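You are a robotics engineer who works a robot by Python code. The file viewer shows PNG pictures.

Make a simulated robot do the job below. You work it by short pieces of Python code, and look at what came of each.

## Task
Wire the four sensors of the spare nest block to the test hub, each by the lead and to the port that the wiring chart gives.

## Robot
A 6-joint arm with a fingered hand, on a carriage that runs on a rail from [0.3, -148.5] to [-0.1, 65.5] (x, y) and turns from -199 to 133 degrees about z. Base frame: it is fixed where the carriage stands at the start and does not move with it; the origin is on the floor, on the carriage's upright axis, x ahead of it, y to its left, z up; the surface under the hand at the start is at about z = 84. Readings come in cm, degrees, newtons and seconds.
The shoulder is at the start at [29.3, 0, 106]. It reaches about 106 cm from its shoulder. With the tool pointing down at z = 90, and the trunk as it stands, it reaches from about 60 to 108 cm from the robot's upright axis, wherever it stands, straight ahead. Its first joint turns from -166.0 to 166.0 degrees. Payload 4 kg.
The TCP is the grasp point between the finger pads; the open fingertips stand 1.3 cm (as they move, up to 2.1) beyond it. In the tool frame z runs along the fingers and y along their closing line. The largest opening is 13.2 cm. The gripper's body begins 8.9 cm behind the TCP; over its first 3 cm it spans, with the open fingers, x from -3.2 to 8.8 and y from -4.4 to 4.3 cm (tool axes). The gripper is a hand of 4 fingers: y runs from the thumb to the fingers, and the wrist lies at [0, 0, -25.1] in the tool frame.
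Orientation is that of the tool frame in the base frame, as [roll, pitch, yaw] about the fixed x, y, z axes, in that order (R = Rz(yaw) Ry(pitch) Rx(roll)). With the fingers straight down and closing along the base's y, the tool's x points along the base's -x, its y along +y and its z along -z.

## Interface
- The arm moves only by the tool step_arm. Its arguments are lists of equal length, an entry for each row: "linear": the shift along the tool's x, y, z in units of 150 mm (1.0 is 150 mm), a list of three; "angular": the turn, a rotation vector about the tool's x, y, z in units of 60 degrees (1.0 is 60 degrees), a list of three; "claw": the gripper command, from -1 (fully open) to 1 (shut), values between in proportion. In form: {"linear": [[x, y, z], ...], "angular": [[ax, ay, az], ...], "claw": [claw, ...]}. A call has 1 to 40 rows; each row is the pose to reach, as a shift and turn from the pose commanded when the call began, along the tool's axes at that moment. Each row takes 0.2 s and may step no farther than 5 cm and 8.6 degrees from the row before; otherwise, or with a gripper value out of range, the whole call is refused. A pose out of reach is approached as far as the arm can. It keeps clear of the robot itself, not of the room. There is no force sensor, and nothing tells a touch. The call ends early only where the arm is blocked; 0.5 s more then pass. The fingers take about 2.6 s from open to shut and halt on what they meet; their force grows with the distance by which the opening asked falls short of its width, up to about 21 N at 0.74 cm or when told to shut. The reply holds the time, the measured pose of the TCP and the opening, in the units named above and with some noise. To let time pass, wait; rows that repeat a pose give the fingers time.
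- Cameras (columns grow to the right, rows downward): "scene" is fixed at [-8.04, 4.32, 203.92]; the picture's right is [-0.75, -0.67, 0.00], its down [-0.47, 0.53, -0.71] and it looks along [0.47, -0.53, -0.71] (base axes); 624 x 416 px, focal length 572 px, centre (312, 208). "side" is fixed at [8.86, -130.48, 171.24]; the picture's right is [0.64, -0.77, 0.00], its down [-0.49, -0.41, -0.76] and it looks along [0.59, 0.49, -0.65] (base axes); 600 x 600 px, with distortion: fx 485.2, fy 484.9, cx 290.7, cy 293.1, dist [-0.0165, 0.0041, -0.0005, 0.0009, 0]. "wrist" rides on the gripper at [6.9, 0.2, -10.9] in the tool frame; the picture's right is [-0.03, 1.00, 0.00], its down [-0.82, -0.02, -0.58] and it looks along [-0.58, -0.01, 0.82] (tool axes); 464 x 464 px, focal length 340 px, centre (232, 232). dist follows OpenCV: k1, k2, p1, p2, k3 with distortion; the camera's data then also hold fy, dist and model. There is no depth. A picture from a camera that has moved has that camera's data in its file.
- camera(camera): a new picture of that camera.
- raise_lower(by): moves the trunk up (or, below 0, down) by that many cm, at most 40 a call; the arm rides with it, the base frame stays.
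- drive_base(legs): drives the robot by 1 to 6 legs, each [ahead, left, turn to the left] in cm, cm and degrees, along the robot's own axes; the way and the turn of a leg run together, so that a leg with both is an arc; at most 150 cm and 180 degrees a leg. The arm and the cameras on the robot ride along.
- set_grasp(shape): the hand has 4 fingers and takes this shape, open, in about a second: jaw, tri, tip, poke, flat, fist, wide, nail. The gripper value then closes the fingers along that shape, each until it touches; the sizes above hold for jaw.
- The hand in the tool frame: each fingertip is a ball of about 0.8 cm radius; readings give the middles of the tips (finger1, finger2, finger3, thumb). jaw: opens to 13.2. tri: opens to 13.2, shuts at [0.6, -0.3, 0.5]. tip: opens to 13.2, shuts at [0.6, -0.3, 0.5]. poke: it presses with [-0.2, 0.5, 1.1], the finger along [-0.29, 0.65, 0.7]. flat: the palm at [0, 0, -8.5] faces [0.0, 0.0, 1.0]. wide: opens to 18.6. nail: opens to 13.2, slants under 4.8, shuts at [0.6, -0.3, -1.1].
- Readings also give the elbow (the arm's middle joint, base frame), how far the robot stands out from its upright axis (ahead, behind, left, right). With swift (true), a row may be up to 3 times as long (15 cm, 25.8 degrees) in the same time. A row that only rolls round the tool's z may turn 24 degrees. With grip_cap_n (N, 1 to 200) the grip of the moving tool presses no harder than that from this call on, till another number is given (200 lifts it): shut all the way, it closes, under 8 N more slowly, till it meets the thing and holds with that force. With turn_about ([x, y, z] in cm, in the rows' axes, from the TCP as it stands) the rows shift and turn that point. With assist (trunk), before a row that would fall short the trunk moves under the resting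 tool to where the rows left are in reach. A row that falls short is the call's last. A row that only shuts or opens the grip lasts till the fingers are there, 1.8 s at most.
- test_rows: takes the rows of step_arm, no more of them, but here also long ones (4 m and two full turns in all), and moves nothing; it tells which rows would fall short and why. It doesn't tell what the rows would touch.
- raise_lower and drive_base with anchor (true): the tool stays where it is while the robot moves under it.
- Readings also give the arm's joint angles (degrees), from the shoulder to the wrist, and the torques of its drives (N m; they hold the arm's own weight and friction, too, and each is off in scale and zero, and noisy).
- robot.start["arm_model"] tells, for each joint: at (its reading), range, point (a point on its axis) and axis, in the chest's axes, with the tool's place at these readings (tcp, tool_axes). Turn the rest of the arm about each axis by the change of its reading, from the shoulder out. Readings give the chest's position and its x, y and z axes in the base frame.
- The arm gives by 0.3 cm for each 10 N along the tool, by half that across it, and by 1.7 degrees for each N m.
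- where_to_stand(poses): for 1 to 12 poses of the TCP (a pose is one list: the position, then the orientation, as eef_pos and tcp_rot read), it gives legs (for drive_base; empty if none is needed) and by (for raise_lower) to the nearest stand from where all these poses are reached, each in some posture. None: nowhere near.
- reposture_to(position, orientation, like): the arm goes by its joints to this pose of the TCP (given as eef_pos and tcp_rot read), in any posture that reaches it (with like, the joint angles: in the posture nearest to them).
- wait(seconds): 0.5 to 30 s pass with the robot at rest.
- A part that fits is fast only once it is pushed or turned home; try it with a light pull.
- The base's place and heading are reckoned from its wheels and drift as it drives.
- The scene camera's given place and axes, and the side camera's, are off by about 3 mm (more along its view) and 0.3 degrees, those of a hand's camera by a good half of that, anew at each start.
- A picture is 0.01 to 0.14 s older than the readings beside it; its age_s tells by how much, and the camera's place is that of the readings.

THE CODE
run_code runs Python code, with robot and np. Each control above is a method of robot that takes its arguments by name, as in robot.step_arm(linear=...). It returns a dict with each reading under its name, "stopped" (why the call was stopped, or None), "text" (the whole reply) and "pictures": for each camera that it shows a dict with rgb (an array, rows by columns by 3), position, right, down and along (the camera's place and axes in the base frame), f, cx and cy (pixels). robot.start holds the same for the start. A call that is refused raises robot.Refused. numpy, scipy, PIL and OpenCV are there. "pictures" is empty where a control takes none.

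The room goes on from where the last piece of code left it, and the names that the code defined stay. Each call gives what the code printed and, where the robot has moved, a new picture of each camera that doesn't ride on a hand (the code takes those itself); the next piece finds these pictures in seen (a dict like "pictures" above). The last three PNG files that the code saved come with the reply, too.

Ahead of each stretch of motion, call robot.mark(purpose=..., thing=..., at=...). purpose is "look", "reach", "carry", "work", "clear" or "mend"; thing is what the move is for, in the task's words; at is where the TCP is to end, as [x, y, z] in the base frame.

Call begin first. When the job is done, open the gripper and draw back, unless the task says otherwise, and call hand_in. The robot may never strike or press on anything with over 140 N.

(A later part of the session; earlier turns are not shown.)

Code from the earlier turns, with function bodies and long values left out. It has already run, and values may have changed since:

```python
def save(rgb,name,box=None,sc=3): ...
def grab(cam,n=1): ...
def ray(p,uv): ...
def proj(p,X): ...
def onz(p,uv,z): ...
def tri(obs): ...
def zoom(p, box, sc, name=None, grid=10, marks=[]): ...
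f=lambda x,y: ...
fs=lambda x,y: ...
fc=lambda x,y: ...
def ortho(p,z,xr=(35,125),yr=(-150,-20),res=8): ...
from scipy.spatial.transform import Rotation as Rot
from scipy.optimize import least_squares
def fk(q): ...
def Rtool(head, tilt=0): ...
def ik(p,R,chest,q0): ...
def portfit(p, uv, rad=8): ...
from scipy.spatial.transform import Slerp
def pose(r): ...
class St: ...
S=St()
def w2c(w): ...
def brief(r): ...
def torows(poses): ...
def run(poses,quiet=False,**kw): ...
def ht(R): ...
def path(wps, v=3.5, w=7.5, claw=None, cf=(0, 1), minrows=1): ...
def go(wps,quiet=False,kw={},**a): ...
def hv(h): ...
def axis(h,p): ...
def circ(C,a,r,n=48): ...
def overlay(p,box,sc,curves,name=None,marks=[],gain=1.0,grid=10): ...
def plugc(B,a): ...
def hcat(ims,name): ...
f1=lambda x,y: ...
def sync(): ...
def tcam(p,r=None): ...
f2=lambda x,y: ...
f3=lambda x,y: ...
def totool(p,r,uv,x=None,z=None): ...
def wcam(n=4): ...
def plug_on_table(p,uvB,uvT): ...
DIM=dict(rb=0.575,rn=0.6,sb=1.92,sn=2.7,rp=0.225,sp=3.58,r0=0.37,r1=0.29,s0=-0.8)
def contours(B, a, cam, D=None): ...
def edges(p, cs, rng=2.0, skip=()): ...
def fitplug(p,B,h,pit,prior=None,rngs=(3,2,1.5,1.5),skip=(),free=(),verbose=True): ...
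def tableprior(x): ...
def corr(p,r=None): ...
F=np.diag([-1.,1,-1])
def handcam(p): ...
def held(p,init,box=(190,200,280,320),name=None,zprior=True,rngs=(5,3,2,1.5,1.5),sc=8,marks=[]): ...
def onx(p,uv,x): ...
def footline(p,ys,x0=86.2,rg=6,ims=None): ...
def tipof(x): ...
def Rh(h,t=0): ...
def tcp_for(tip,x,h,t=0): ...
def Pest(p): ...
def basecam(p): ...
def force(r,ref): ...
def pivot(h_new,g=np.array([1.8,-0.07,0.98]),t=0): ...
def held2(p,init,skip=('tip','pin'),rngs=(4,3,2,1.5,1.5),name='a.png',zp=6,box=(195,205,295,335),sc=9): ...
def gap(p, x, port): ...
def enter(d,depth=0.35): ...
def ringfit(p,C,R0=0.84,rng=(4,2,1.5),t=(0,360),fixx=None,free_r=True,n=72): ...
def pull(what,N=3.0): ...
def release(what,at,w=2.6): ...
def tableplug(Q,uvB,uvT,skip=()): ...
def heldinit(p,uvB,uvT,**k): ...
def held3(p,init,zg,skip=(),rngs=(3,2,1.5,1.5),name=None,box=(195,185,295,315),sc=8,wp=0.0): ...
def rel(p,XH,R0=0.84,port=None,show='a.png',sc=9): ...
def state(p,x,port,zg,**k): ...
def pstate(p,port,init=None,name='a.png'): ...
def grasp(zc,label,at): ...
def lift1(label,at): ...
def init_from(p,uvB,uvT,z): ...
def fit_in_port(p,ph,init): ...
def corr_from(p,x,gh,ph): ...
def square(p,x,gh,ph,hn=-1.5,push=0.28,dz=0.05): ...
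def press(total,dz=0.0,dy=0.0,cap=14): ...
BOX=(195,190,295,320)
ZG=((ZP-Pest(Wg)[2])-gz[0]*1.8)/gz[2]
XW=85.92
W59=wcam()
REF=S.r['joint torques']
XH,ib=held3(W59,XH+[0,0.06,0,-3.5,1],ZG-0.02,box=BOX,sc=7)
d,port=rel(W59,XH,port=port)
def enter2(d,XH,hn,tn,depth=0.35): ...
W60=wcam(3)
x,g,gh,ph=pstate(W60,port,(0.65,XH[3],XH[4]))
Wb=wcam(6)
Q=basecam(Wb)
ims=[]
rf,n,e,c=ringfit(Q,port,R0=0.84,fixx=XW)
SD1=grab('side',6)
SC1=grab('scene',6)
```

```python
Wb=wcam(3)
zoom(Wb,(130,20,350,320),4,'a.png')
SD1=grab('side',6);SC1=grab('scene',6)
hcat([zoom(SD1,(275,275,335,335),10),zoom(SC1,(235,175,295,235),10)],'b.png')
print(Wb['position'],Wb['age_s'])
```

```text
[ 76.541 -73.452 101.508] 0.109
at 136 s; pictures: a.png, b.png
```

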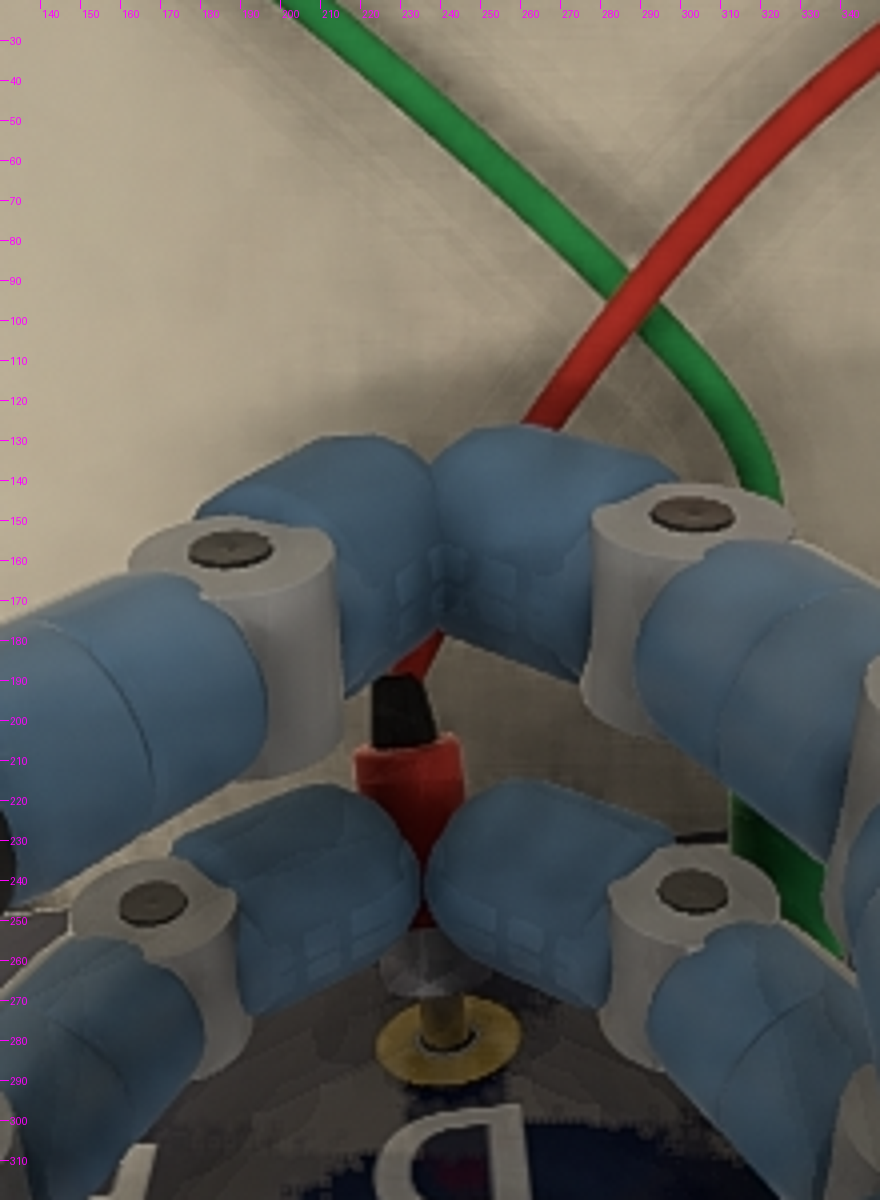

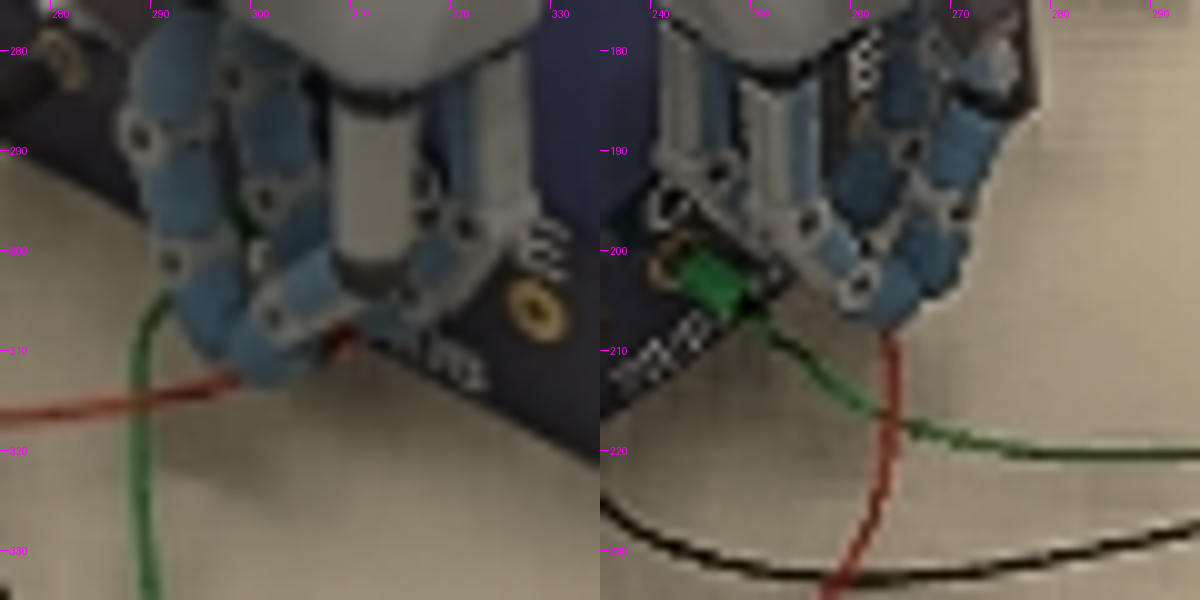

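```python
Wb=wcam(6);Q=basecam(Wb);H=handcam(Wb)
rf,n,e,c=ringfit(Q,port,R0=0.84,fixx=XW,free_r=False);ph=Q['M'].T@(rf[:3]-Pest(Wb));print(ph,rf)
ims=[]
for pit in(26,34):
    x,g,gh,im=fit_in_port(Wb,ph,[*(ph-axis(6,pit)*3.35),6,pit]);ims.append(im)
    a=Q['M']@axis(x[3],x[4]);print(a,np.degrees(np.arcsin(a[2])),'B base',Pest(Wb)+Q['M']@x[:3])
hcat(ims,'a.png')
```

```text
[ 4.102  0.206 -0.358] [ 85.92  -74.332  88.768   0.839]
 fit [ 1.288 -0.21  -2.193  8.363 32.791] gap 0.62 grip [ 1.8   -0.134 -1.86 ]
[0.897 0.025 0.442] 26.21540976361513 B base [ 82.886 -74.419  87.271]
 fit [ 1.288 -0.21  -2.193  8.363 32.791] gap 0.62 grip [ 1.8   -0.134 -1.86 ]
[0.897 0.025 0.442] 26.215209253999717 B base [ 82.886 -74.419  87.271]
at 136 s; pictures: a.png
```

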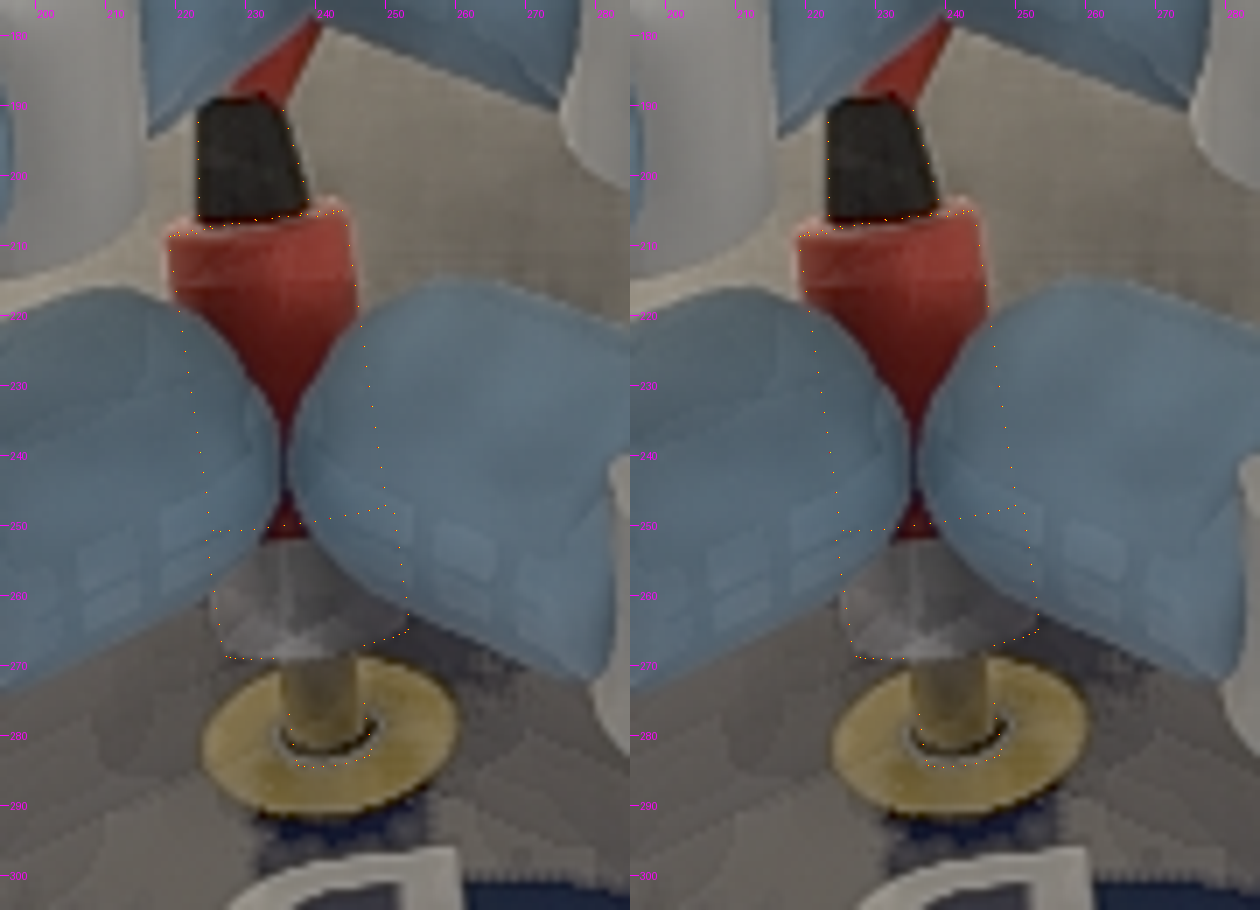

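```python
robot.mark(purpose='mend',thing='red plug at port D, grip anew',at=list(S.P+[0.15,-0.1,-1.4]))
run([(S.P.copy(),S.R,w2c(1.8))],grip_cap_n=5)
W61=wcam(2);Wb=wcam(2)
hcat([zoom(W61,(160,100,320,320),4),zoom(Wb,(160,100,320,320),4)],'a.png')
```

```text
t 137.2 pos [82.01, -74.13, 89.67] rot [-179.9, -6.5, 173.7] w 1.77 stop None
 tips [[1.75, 1.71, 0.48], [-1.8, 1.6, 0.55], [-1.87, -1.62, 0.53], [1.72, -1.65, 0.45]]
 q [-9.9, 34.2, 0.0, 101.7, 2.3, 50.4, -74.8] tq [0.38, -22.49, -0.44, -6.38, 0.08, 0.13, -0.02]
at 137 s; pictures: scene, side, a.png
```

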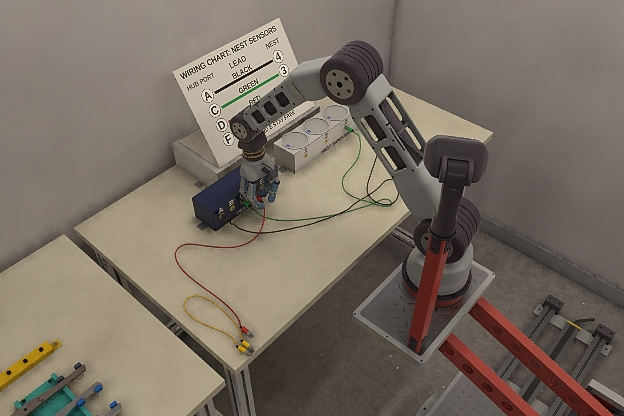

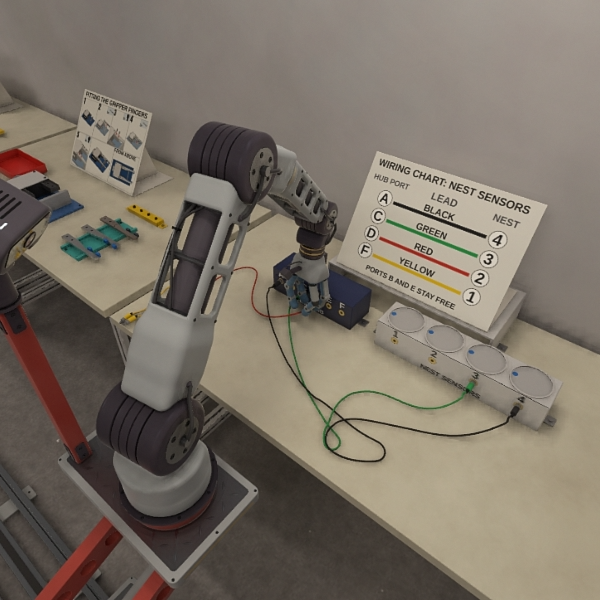

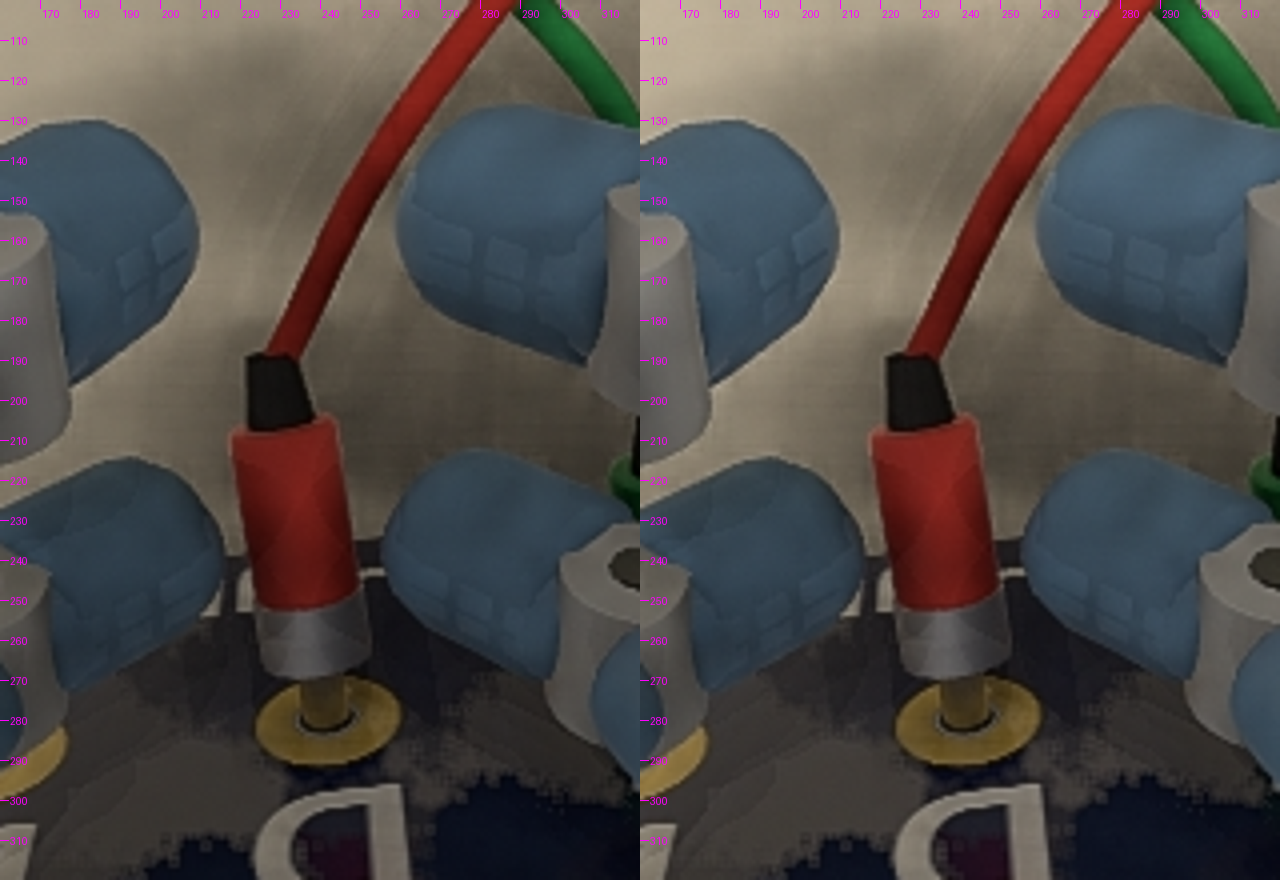

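```python
Wb=wcam(6);Q=basecam(Wb);H=handcam(Wb)
rf,n,e,c=ringfit(Q,port,R0=0.84,fixx=XW,free_r=False);ph=Q['M'].T@(rf[:3]-Pest(Wb));print(ph,rf)
x,g,gh,im=fit_in_port(Wb,ph,[*(ph-axis(8,32)*3.38),8,32])
a=Q['M']@axis(x[3],x[4]);Bb=Pest(Wb)+Q['M']@x[:3];print(a,Bb)
def Rfull(h,t,ro): return Rot.from_euler('z',h,degrees=True).as_matrix()@Rot.from_euler('x',ro,degrees=True).as_matrix()@Rtool(0,t)
def rows_to(P1,R1,n,claw=None,piv=np.array([1.8,0,-0.5])):
    # straight for the point piv (hand frame), even turn
    g0=S.P+S.R@F@piv;g1=P1+R1@F@piv;sl=Slerp([0,1],Rot.from_matrix([S.R,R1]));out=[]
    for i in range(1,n+1):
        R=sl(i/n).as_matrix();out.append((g0+(g1-g0)*i/n-R@F@piv,R,S.claw if claw is None else claw))
    return out
off=S.P-Pest(Wb);print('off',off)
gt=Bb+a*0.8+np.array([a[2],0,-a[0]])*0.1
R1=Rfull(-3,-1,12);P1=gt-R1@F@np.array([1.8,0,-0.5])+off
rows=rows_to(P1,R1,5)
print(robot.test_rows(**torows(rows))['text'])
run(rows)
W62=wcam(4);Q=basecam(W62)
overlay(Q,(170,150,310,330),6,[c for _,c in contours(Bb,a,Q)],'a.png',gain=1.4);print(force(S.r,REF))
```

```text
[ 3.992  0.201 -0.242] [ 85.921 -74.334  88.972   0.836]
 fit [ 0.837 -0.25  -1.556  8.057 22.28 ] gap 0.69 grip [ 1.8   -0.114 -1.157]
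[0.962 0.025 0.272] [ 82.607 -74.424  88.027]
off [-0.093  0.093 -0.062]
every row is in reach
fingertips at the last pose, as now bent (base frame): [[79.8, -72.6, 88.5], [83.4, -72.9, 88.4], [83.2, -76.1, 87.7], [79.6, -75.9, 87.8]]
t 138.6 pos [81.53, -74.36, 88.71] rot [168.0, -1.1, 177.0] w 1.81 stop None
 tips [[1.75, 1.71, 0.48], [-1.83, 1.74, 0.61], [-1.84, -1.7, 0.48], [1.72, -1.65, 0.45]]
 q [-4.8, 31.7, 0.0, 109.4, 19.1, 39.7, -96.2] tq [0.16, -21.43, -0.59, -6.17, 0.07, 0.12, 0.03]
[-0.211  0.991 -0.207]
at 139 s; pictures: scene, side, a.png
```

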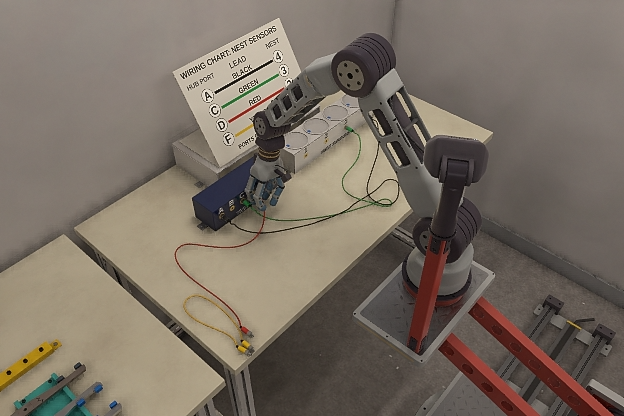

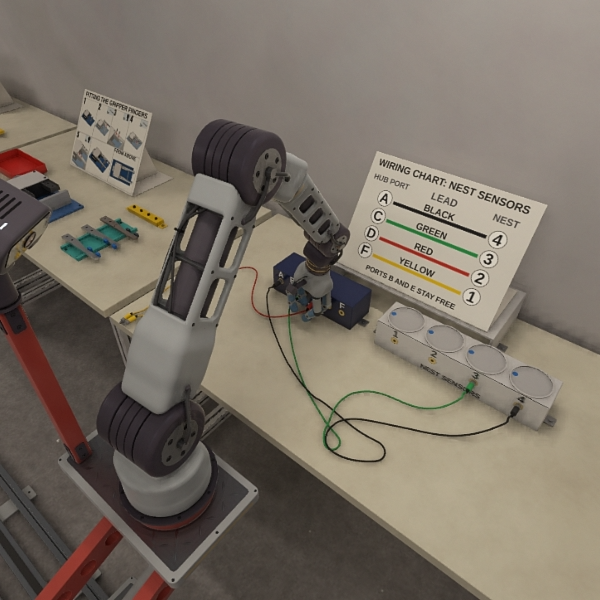

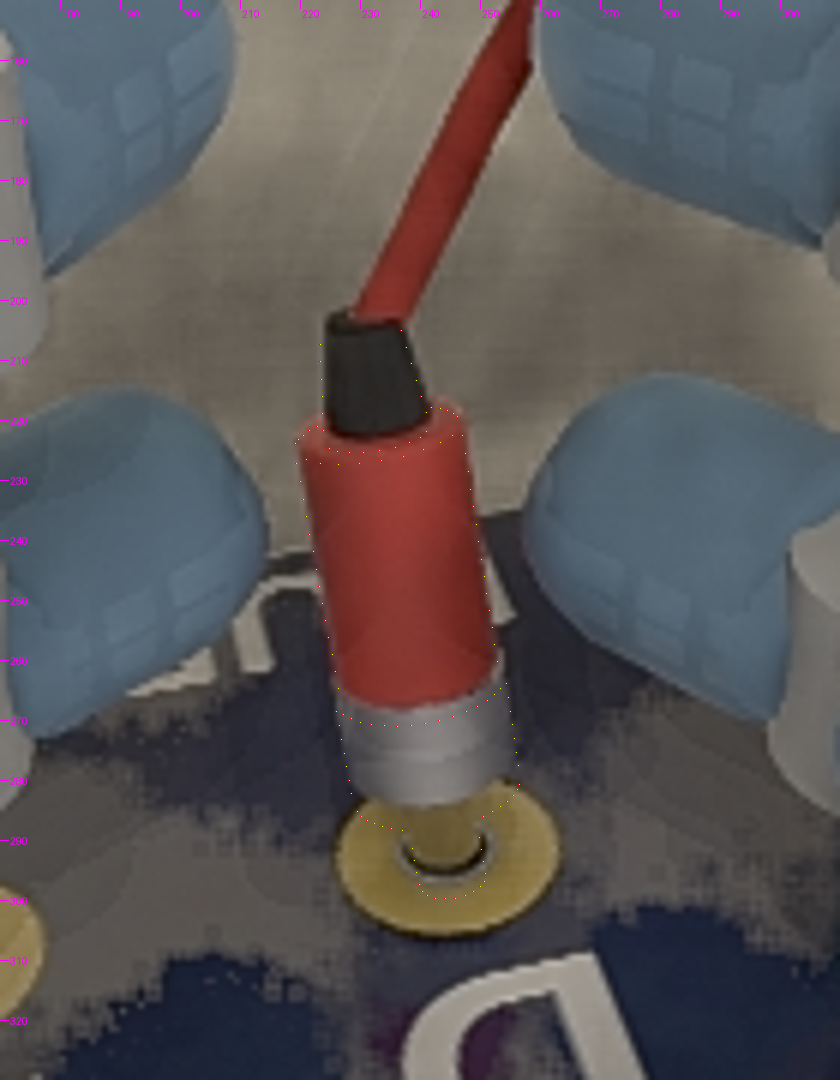

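```python
PD=np.array([XW,-74.33,88.70])
def anchored(p,PD):
    Q=basecam(p);rf,n,e,c=ringfit(Q,PD,R0=0.838,fixx=XW,free_r=False);sh=PD-rf[:3];Q['position']=Q['position']+sh;Q['tcp']=Pest(p)+sh;print('shift',sh,n,round(e,2));return Q
Qs=[anchored(Wb,PD),anchored(W62,PD)]
def fitmulti(Qs,x,skip=('tip',),pw=10):
    for rng in(4,3,2,1.5,1.5):
        Es=[edges(Q,contours(x[:3],axis(x[3],x[4]),Q),rng,skip) for Q in Qs]
        def res(x):
            r=[];a=axis(x[3],x[4])
            for Q,E in zip(Qs,Es):
                cs=[proj(Q,c).T for _,c in contours(x[:3],a,Q)];r+=[(cs[ci][j]-q)@n*w for ci,j,q,n,w in E]
            v=PD-x[:3];v=v-(v@a)*a;return np.r_[r,v*pw]
        sol=least_squares(res,x,loss='soft_l1',f_scale=.3,x_scale=[.1,.1,.1,2,2]);x=sol.x
    print(x,np.sqrt(np.mean(sol.fun**2)).round(2),len(sol.fun),'tip',tipof(x));return x
for pit in(14,26):
    xm=fitmulti(Qs,np.r_[PD-axis(1.5,pit)*3.42,1.5,pit])
hcat([overlay(Q,(205,180,275,310),8,[c for _,c in contours(xm[:3],axis(xm[3],xm[4]),Q)],gain=1.4) for Q in Qs],'a.png')
Q=Qs[1];a=axis(xm[3],xm[4]);gc=Q['tcp']+Q['M']@np.array([1.8,0,-0.52]);v=gc-xm[:3];print('tips centre',gc,'s',v@a,'off axis',v-(v@a)*a)
```

```text
shift [-0.001  0.004 -0.273] 66 0.14
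shift [-0.    -0.024 -0.081] 61 0.23
[ 82.543 -74.409  87.88    1.025  11.585] 0.55 215 tip [ 86.02  -74.346  88.593]
[ 82.544 -74.408  87.878   1.022  11.617] 0.55 216 tip [ 86.021 -74.346  88.593]
tips centre [ 83.355 -74.35   88.01 ] s 0.8217652141539086 off axis [ 0.006  0.044 -0.034]
at 139 s; pictures: a.png
```

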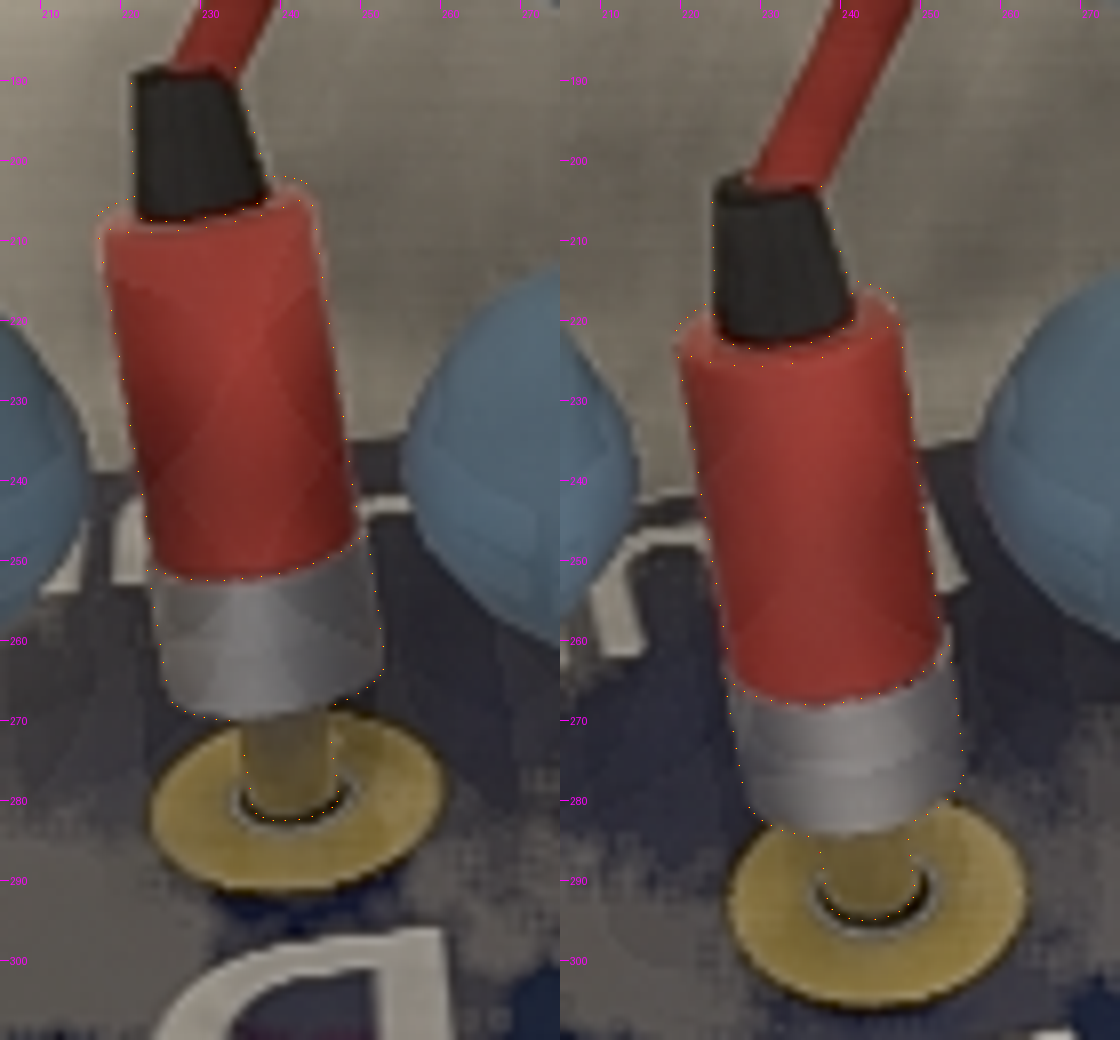

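```python
p=S.P+[0,-0.03,-0.1]
run([(p,S.R,S.claw),(p,S.R,1.0),(p,S.R,1.0)],grip_cap_n=13)
W63=wcam(4);print(force(S.r,REF))
Q=anchored(W63,PD);xm=fitmulti([Q],xm,pw=30)
overlay(Q,(190,170,290,320),7,[c for _,c in contours(xm[:3],axis(xm[3],xm[4]),Q)],'a.png',gain=1.4)
def offaxis(Q,xm):
    a=axis(xm[3],xm[4]);t=np.mean([S.r['fingertips'][1],S.r['fingertips'][2]],0);gc=Q['tcp']+Q['M']@F@t;v=gc-xm[:3]
    print('tips centre',gc,'s',round(v@a,2),'off axis',v-(v@a)*a,'gap',round((PD-xm[:3])@a-DIM['sn'],2));return gc,xm[:3]+a*(v@a)
gc,ga=offaxis(Q,xm)
```

```text
t 140.2 pos [81.43, -74.38, 88.62] rot [168.0, -1.1, 177.0] w 0.24 stop None
 tips [[1.85, 0.52, 0.45], [-1.77, 1.07, 0.5], [-1.88, -1.17, 0.45], [1.74, -0.46, 0.42]]
 q [-4.8, 31.8, 0.0, 109.4, 19.1, 39.7, -96.2] tq [0.63, -21.62, -0.05, -6.06, 0.17, -0.13, 0.03]
[ 0.753  0.986 -0.795]
shift [0.    0.043 0.043] 62 0.27
[ 82.405 -74.372  87.998   0.363  11.225] 0.53 92 tip [ 85.887 -74.349  88.69 ]
tips centre [ 83.238 -74.387  88.077] s 0.83 off axis [ 0.017 -0.021 -0.083] gap 0.82
at 140 s; pictures: scene, side, a.png
```

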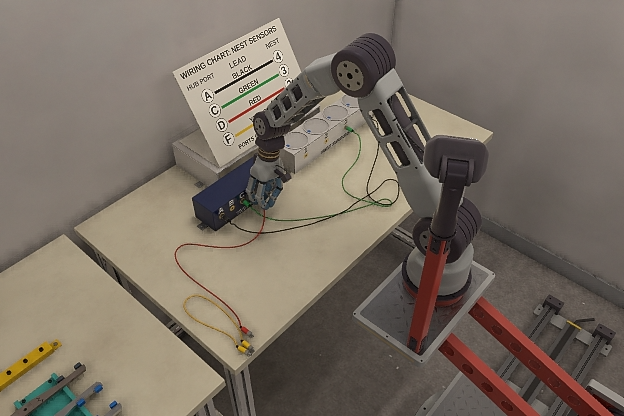

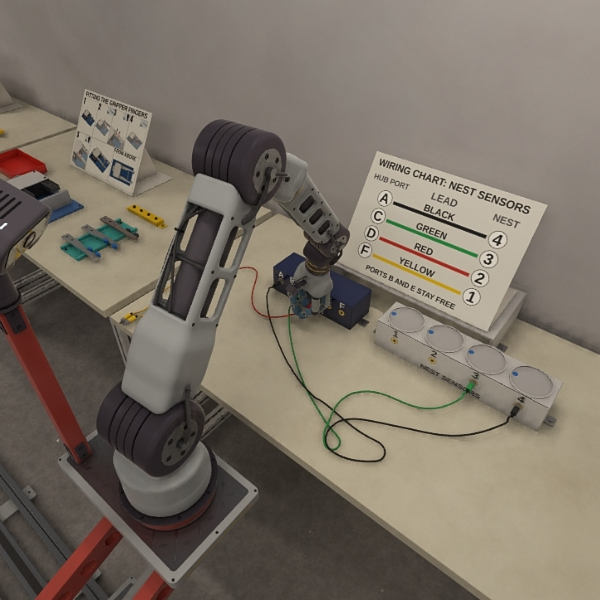

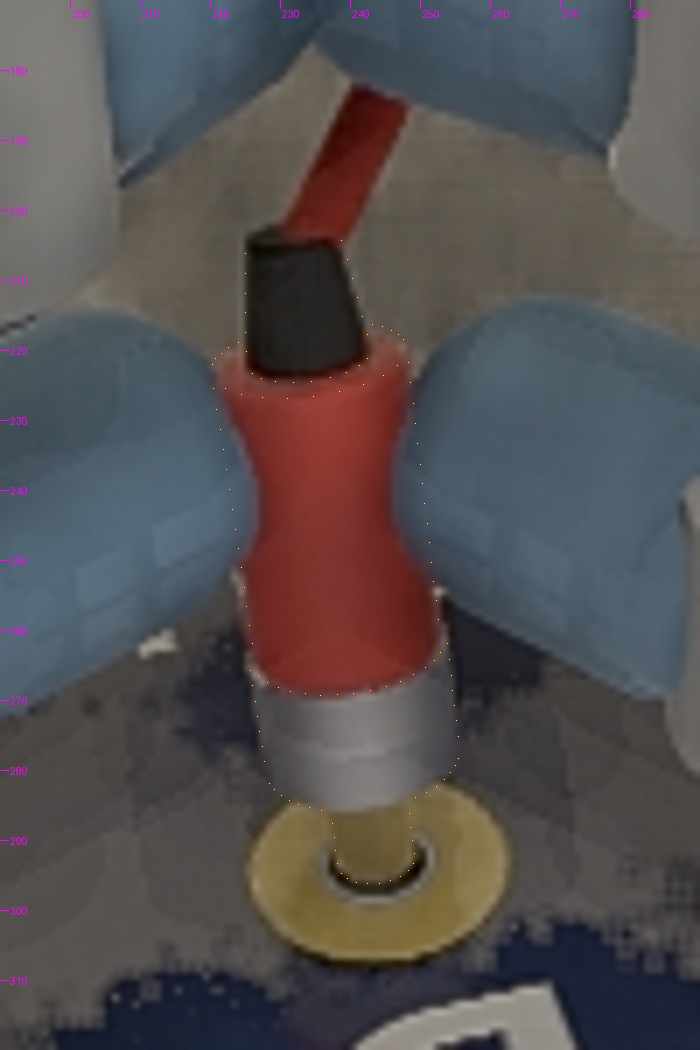

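```python
robot.mark(purpose='work',thing='red plug into port D',at=list(S.P+[0.9,0,0.9]))
tiph=Q['M'].T@(tipof(xm)-Q['tcp']);print(tiph)
R1=Rfull(-3,-10,12);P1=S.P+S.R@F@tiph-R1@F@tiph+[0.12,0,0.03]
rows=rows_to(P1,R1,4,piv=tiph)+[(P1+[0.15,0,0.03],R1,1.0),(P1+[0.3,0,0.06],R1,1.0)]
run(rows)
W64=wcam(4);print(force(S.r,REF))
Q=anchored(W64,PD);xm=fitmulti([Q],np.r_[PD-axis(0.5,1.5)*3.35,0.5,1.5],skip=('tip','pin'),pw=30)
overlay(Q,(190,170,290,320),7,[c for _,c in contours(xm[:3],axis(xm[3],xm[4]),Q)],'a.png',gain=1.4)
gc,ga=offaxis(Q,xm)
```

```text
[4.456 0.259 0.138]
t 141.6 pos [81.78, -74.57, 89.22] rot [167.9, -10.1, 178.9] w 0.24 stop None
 tips [[1.85, 0.52, 0.45], [-1.77, 1.07, 0.5], [-1.88, -1.17, 0.45], [1.74, -0.46, 0.42]]
 q [-4.1, 35.7, 0.0, 101.2, 16.5, 53.0, -94.3] tq [1.71, -23.52, -0.38, -9.46, 0.21, -1.14, 0.0]
[ 5.196 -0.182  2.598]
shift [-0.001  0.116 -0.143] 62 0.3
[ 82.632 -74.439  88.251   1.988   4.076] 0.87 83 tip [ 86.171 -74.317  88.504]
tips centre [ 83.47  -74.441  88.289] s 0.84 off axis [ 0.003 -0.031 -0.022] gap 0.55
at 142 s; pictures: scene, side, a.png
```

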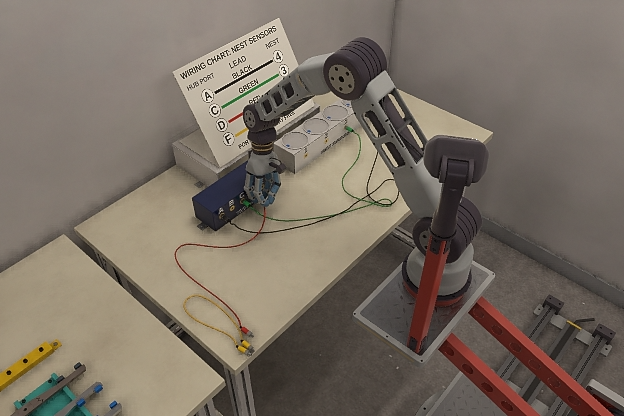

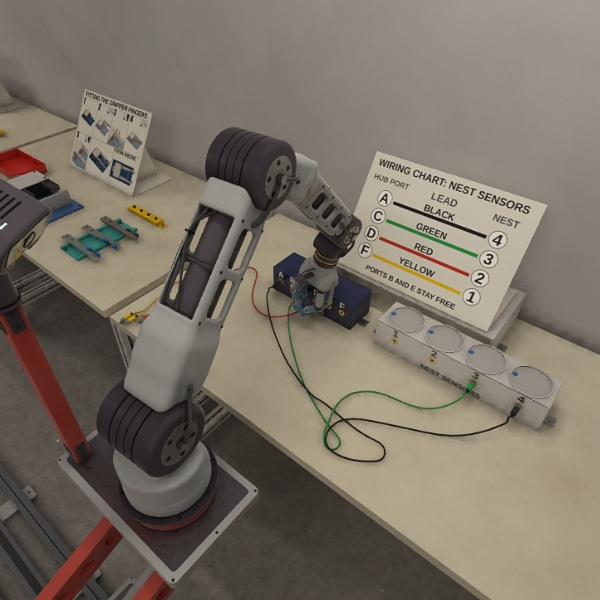

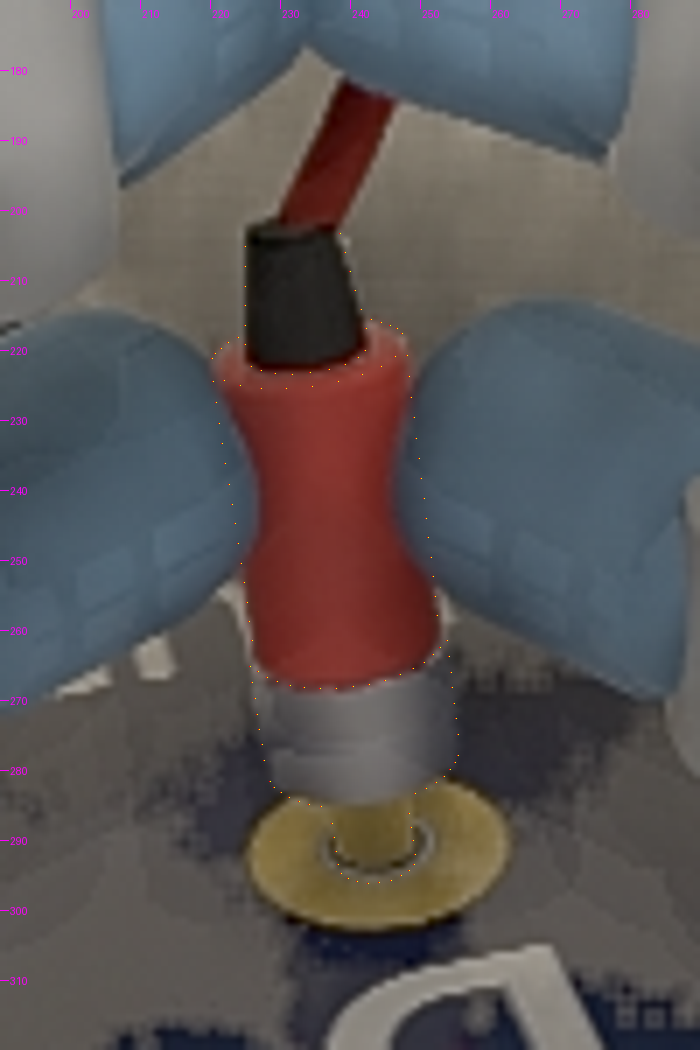

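```python
piv=np.array([1.8,0,-0.5])
R1=Rfull(-3,-8.5,12);P1=S.P+S.R@F@piv-R1@F@piv+[0.45,0.03,0.1]
run(rows_to(P1,R1,3))
W65=wcam(4);print(force(S.r,REF))
def rstate(p,PD,g0=0.4,name='a.png'):
    Q=anchored(p,PD)
    # hand-frame fit with the grip height held, as the plug has not moved across the tips
    x,im=held3(p,XH,ZG,skip=('tip','pin'),rngs=(4,3,2,1.5,1.5),name=name,box=(190,175,290,315),sc=8)
    H=handcam(p);a=axis(x[3],x[4]);o,d=ray(H,proj(Q,PD));N=x[:3]+a*DIM['sn'];t=np.linalg.lstsq(np.c_[a,-d],o-N,rcond=None)[0]
    print('gap',t[0].round(2),'axis',Q['M']@a,'F',force(S.r,REF));return x,t[0],Q['M']@a
ZG=-0.42;XH=np.array([0.97,-0.1,-0.58,5.5,11.5])
XH,g,a=rstate(W65,PD)
```

```text
t 142.5 pos [81.95, -74.53, 89.25] rot [168.2, -8.8, 179.0] w 0.24 stop None
 tips [[1.85, 0.52, 0.45], [-1.77, 1.07, 0.5], [-1.88, -1.17, 0.45], [1.74, -0.46, 0.42]]
 q [-4.3, 35.3, 0.0, 101.5, 16.3, 51.9, -94.3] tq [1.38, -24.83, -0.17, -12.0, 0.34, -2.61, 0.03]
[11.14   0.368  1.991]
shift [-0.     0.079 -0.166] 53 0.1
fit n 78 rms 0.42 [ 0.891 -0.106 -0.595  5.844 10.745]
 tip [4.361 0.249 0.067] grip [ 1.8   -0.013 -0.421] tip px [243.323 290.391]
gap 0.48 axis [0.998 0.043 0.05 ] F [11.14   0.368  1.991]
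at 142 s; pictures: scene, side, a.png
```

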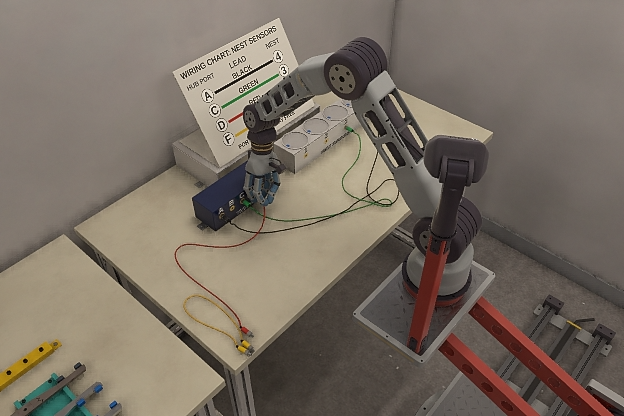

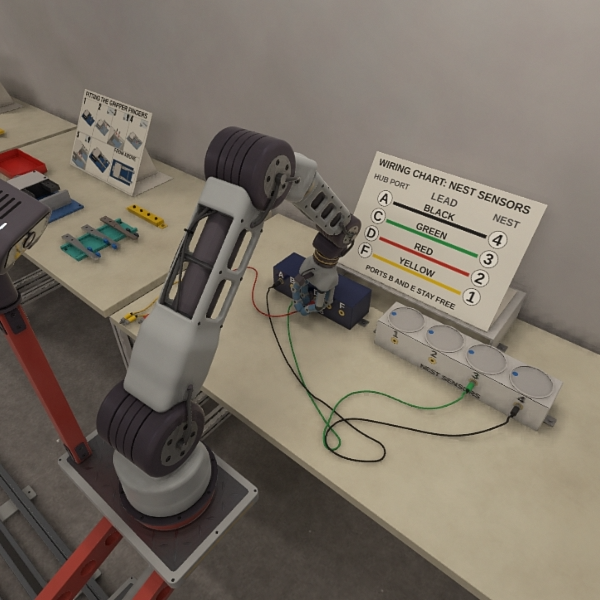

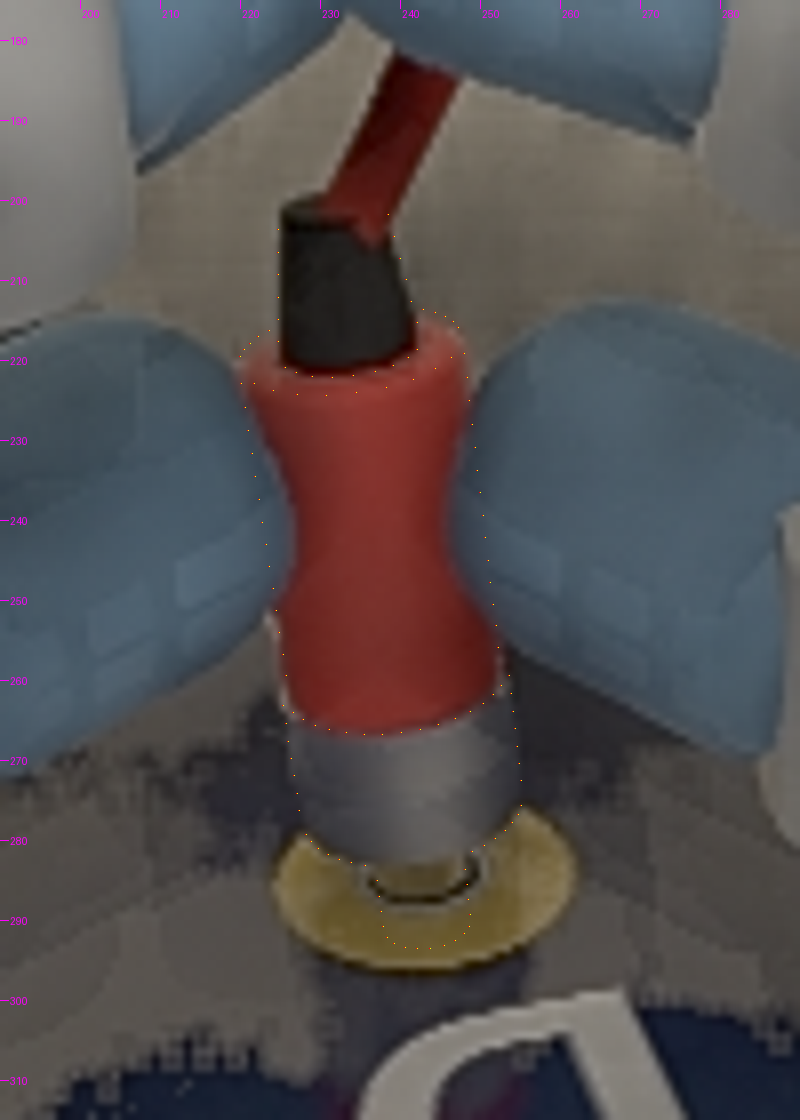

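```python
p=S.P.copy()
run([(p+[0,0.07,0.09],S.R,1.0),(p+[0.05,0.13,0.16],S.R,1.0)])
W66=wcam(4)
XH,g,a=rstate(W66,PD)
```

```text
t 143.1 pos [81.9, -74.57, 89.4] rot [168.1, -8.8, 178.9] w 0.24 stop None
 tips [[1.85, 0.52, 0.45], [-1.77, 1.07, 0.5], [-1.88, -1.17, 0.45], [1.74, -0.46, 0.42]]
 q [-4.3, 35.2, 0.0, 101.5, 16.2, 52.0, -94.1] tq [0.89, -24.99, -0.42, -11.76, 0.42, -2.5, 0.03]
shift [ 0.     0.082 -0.115] 52 0.1
fit n 79 rms 0.47 [ 0.876 -0.1   -0.559  4.677  8.455]
 tip [ 4.376  0.187 -0.037] grip [ 1.8   -0.024 -0.422] tip px [241.905 289.012]
gap 0.45 axis [1.    0.031 0.007] F [10.715  0.977  2.065]
at 143 s; pictures: scene, side, a.png
```

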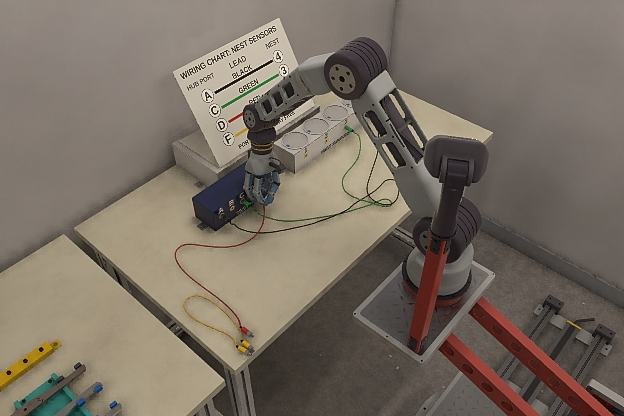

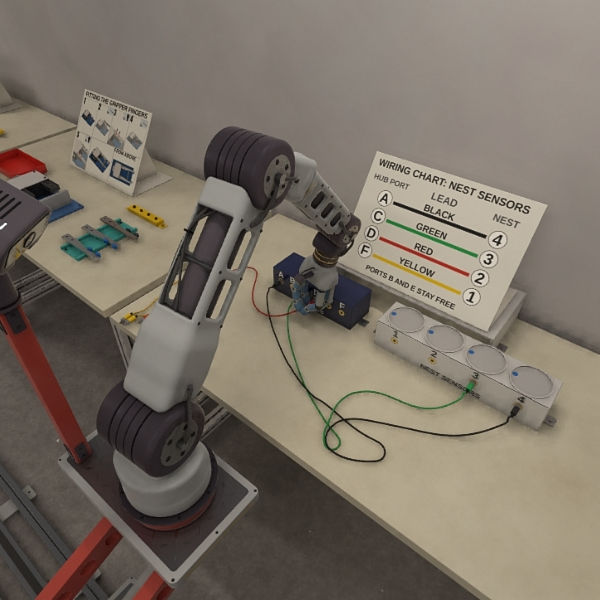

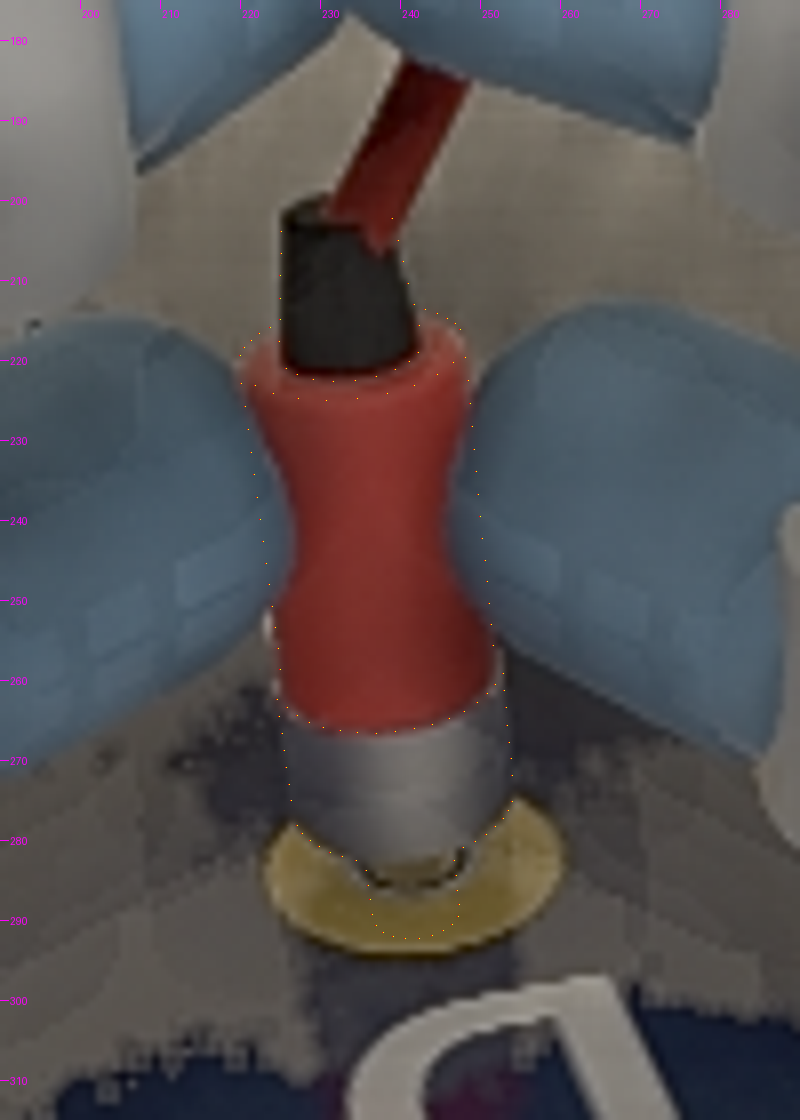

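```python
R1=Rfull(-2.5,-7.5,12);P1=S.P+S.R@F@piv-R1@F@piv+[0.25,0.09,0.02]
run(rows_to(P1,R1,2))
W67=wcam(4)
XH,g,a=rstate(W67,PD)
```

```text
t 144.0 pos [82.26, -74.47, 89.57] rot [167.8, -7.9, 179.0] w 0.24 stop None
 tips [[1.85, 0.52, 0.45], [-1.77, 1.07, 0.5], [-1.88, -1.17, 0.45], [1.74, -0.46, 0.42]]
 q [-4.4, 35.1, 0.0, 101.5, 16.5, 51.4, -94.6] tq [0.51, -24.59, -0.34, -11.24, 0.53, -2.22, 0.04]
shift [-0.    0.08 -0.15] 49 0.14
fit n 79 rms 0.49 [ 0.843 -0.068 -0.508  1.822  5.196]
 tip [ 4.377  0.044 -0.186] grip [ 1.8   -0.038 -0.421] tip px [238.745 286.774]
gap 0.12 axis [ 0.999 -0.003 -0.044] F [9.614 1.698 1.866]
at 144 s; pictures: scene, side, a.png
```

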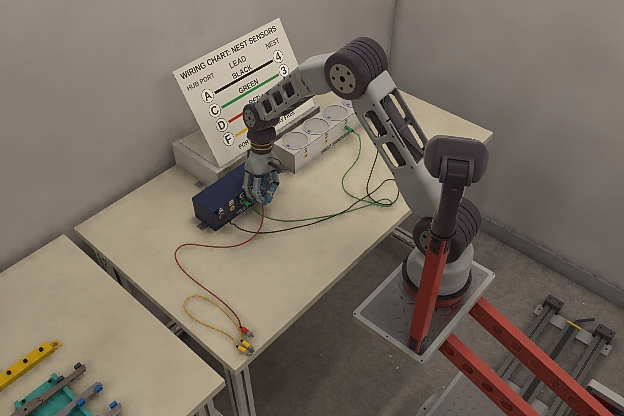

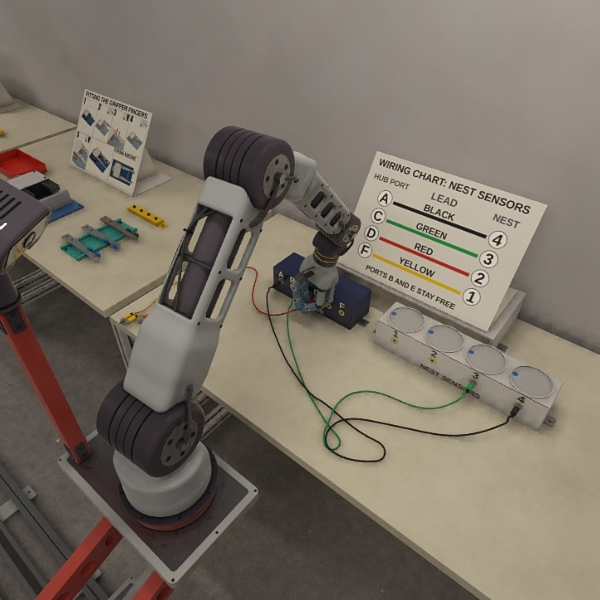

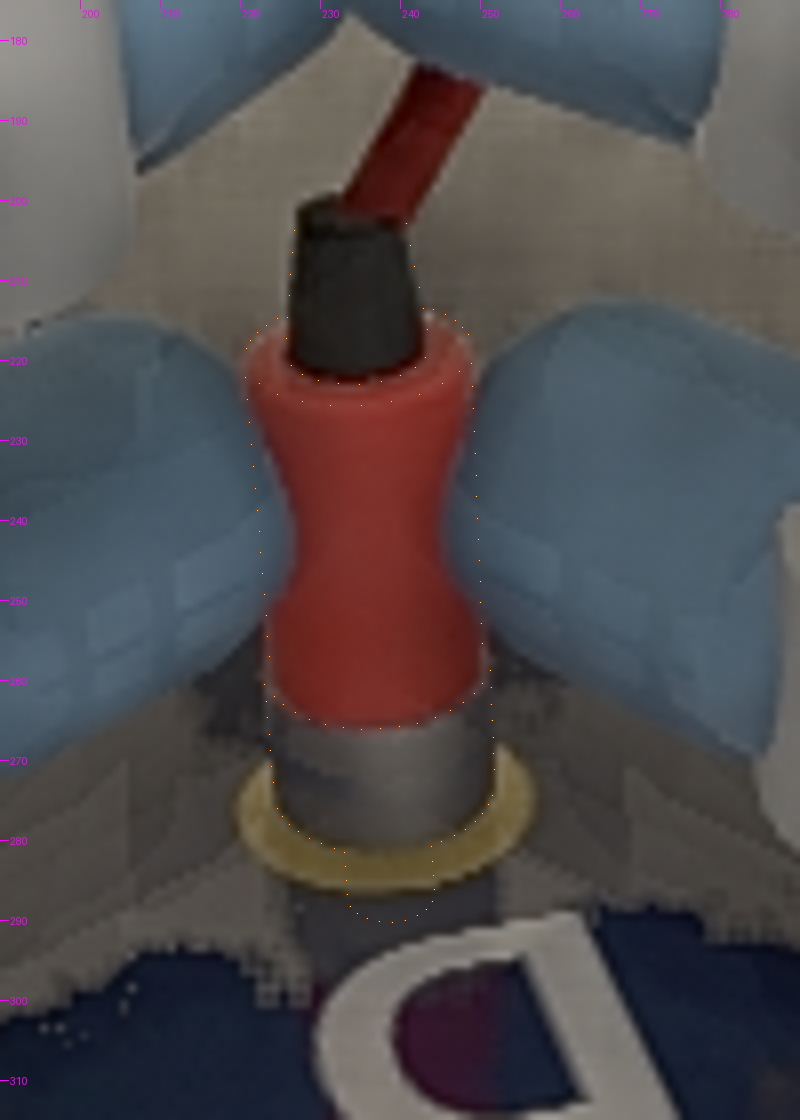

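```python
p=S.P.copy()
run([(p+[0.2,-0.01,-0.03],S.R,1.0),(p+[0.4,-0.02,-0.05],S.R,1.0)])
W68=wcam(4)
XH,g,a=rstate(W68,PD,name='b.png')
if g<0.05:
    pull('the red plug in port D',N=4.5)
    W69=wcam(4)
    XH,g,a=rstate(W69,PD)
SC1=grab('scene',8)
ortho(SC1,84.7,xr=(46,92),yr=(-80,-30),res=19).save('c.png')
```

```text
t 144.8 pos [82.56, -74.39, 89.36] rot [167.9, -8.3, 179.2] w 0.24 stop None
 tips [[1.85, 0.52, 0.45], [-1.77, 1.07, 0.5], [-1.88, -1.17, 0.45], [1.74, -0.46, 0.42]]
 q [-4.3, 35.5, 0.0, 100.8, 16.4, 51.7, -94.5] tq [1.85, -24.92, -0.47, -13.53, 0.6, -3.65, -0.07]
shift [-0.001  0.024 -0.155] 48 0.18
fit n 84 rms 0.49 [ 0.744 -0.077 -0.546  2.133  6.721]
 tip [ 4.267  0.054 -0.131] grip [ 1.8   -0.038 -0.422] tip px [238.937 285.902]
gap 0.01 axis [ 1.    -0.002 -0.022] F [15.42   1.115  0.869]
t 145.7 pos [82.51, -74.46, 89.4] rot [167.9, -7.5, 179.0] w 0.24 stop None
 tips [[1.85, 0.52, 0.45], [-1.77, 1.07, 0.5], [-1.88, -1.17, 0.45], [1.74, -0.46, 0.42]]
 q [-4.4, 34.9, 0.0, 101.9, 16.6, 50.6, -94.7] tq [0.13, -22.51, -0.3, -5.23, 0.28, 0.9, -0.06]
shift [-0.001  0.103 -0.186] 49 0.16
fit n 84 rms 0.51 [ 0.844 -0.07  -0.514  1.978  5.516]
 tip [ 4.375  0.052 -0.173] grip [ 1.8   -0.037 -0.422] tip px [238.904 286.947]
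gap 0.01 axis [ 1.    -0.004 -0.03 ] F [-3.318  1.425  2.614]
at 146 s; pictures: scene, side, b.png, a.png, c.png
```

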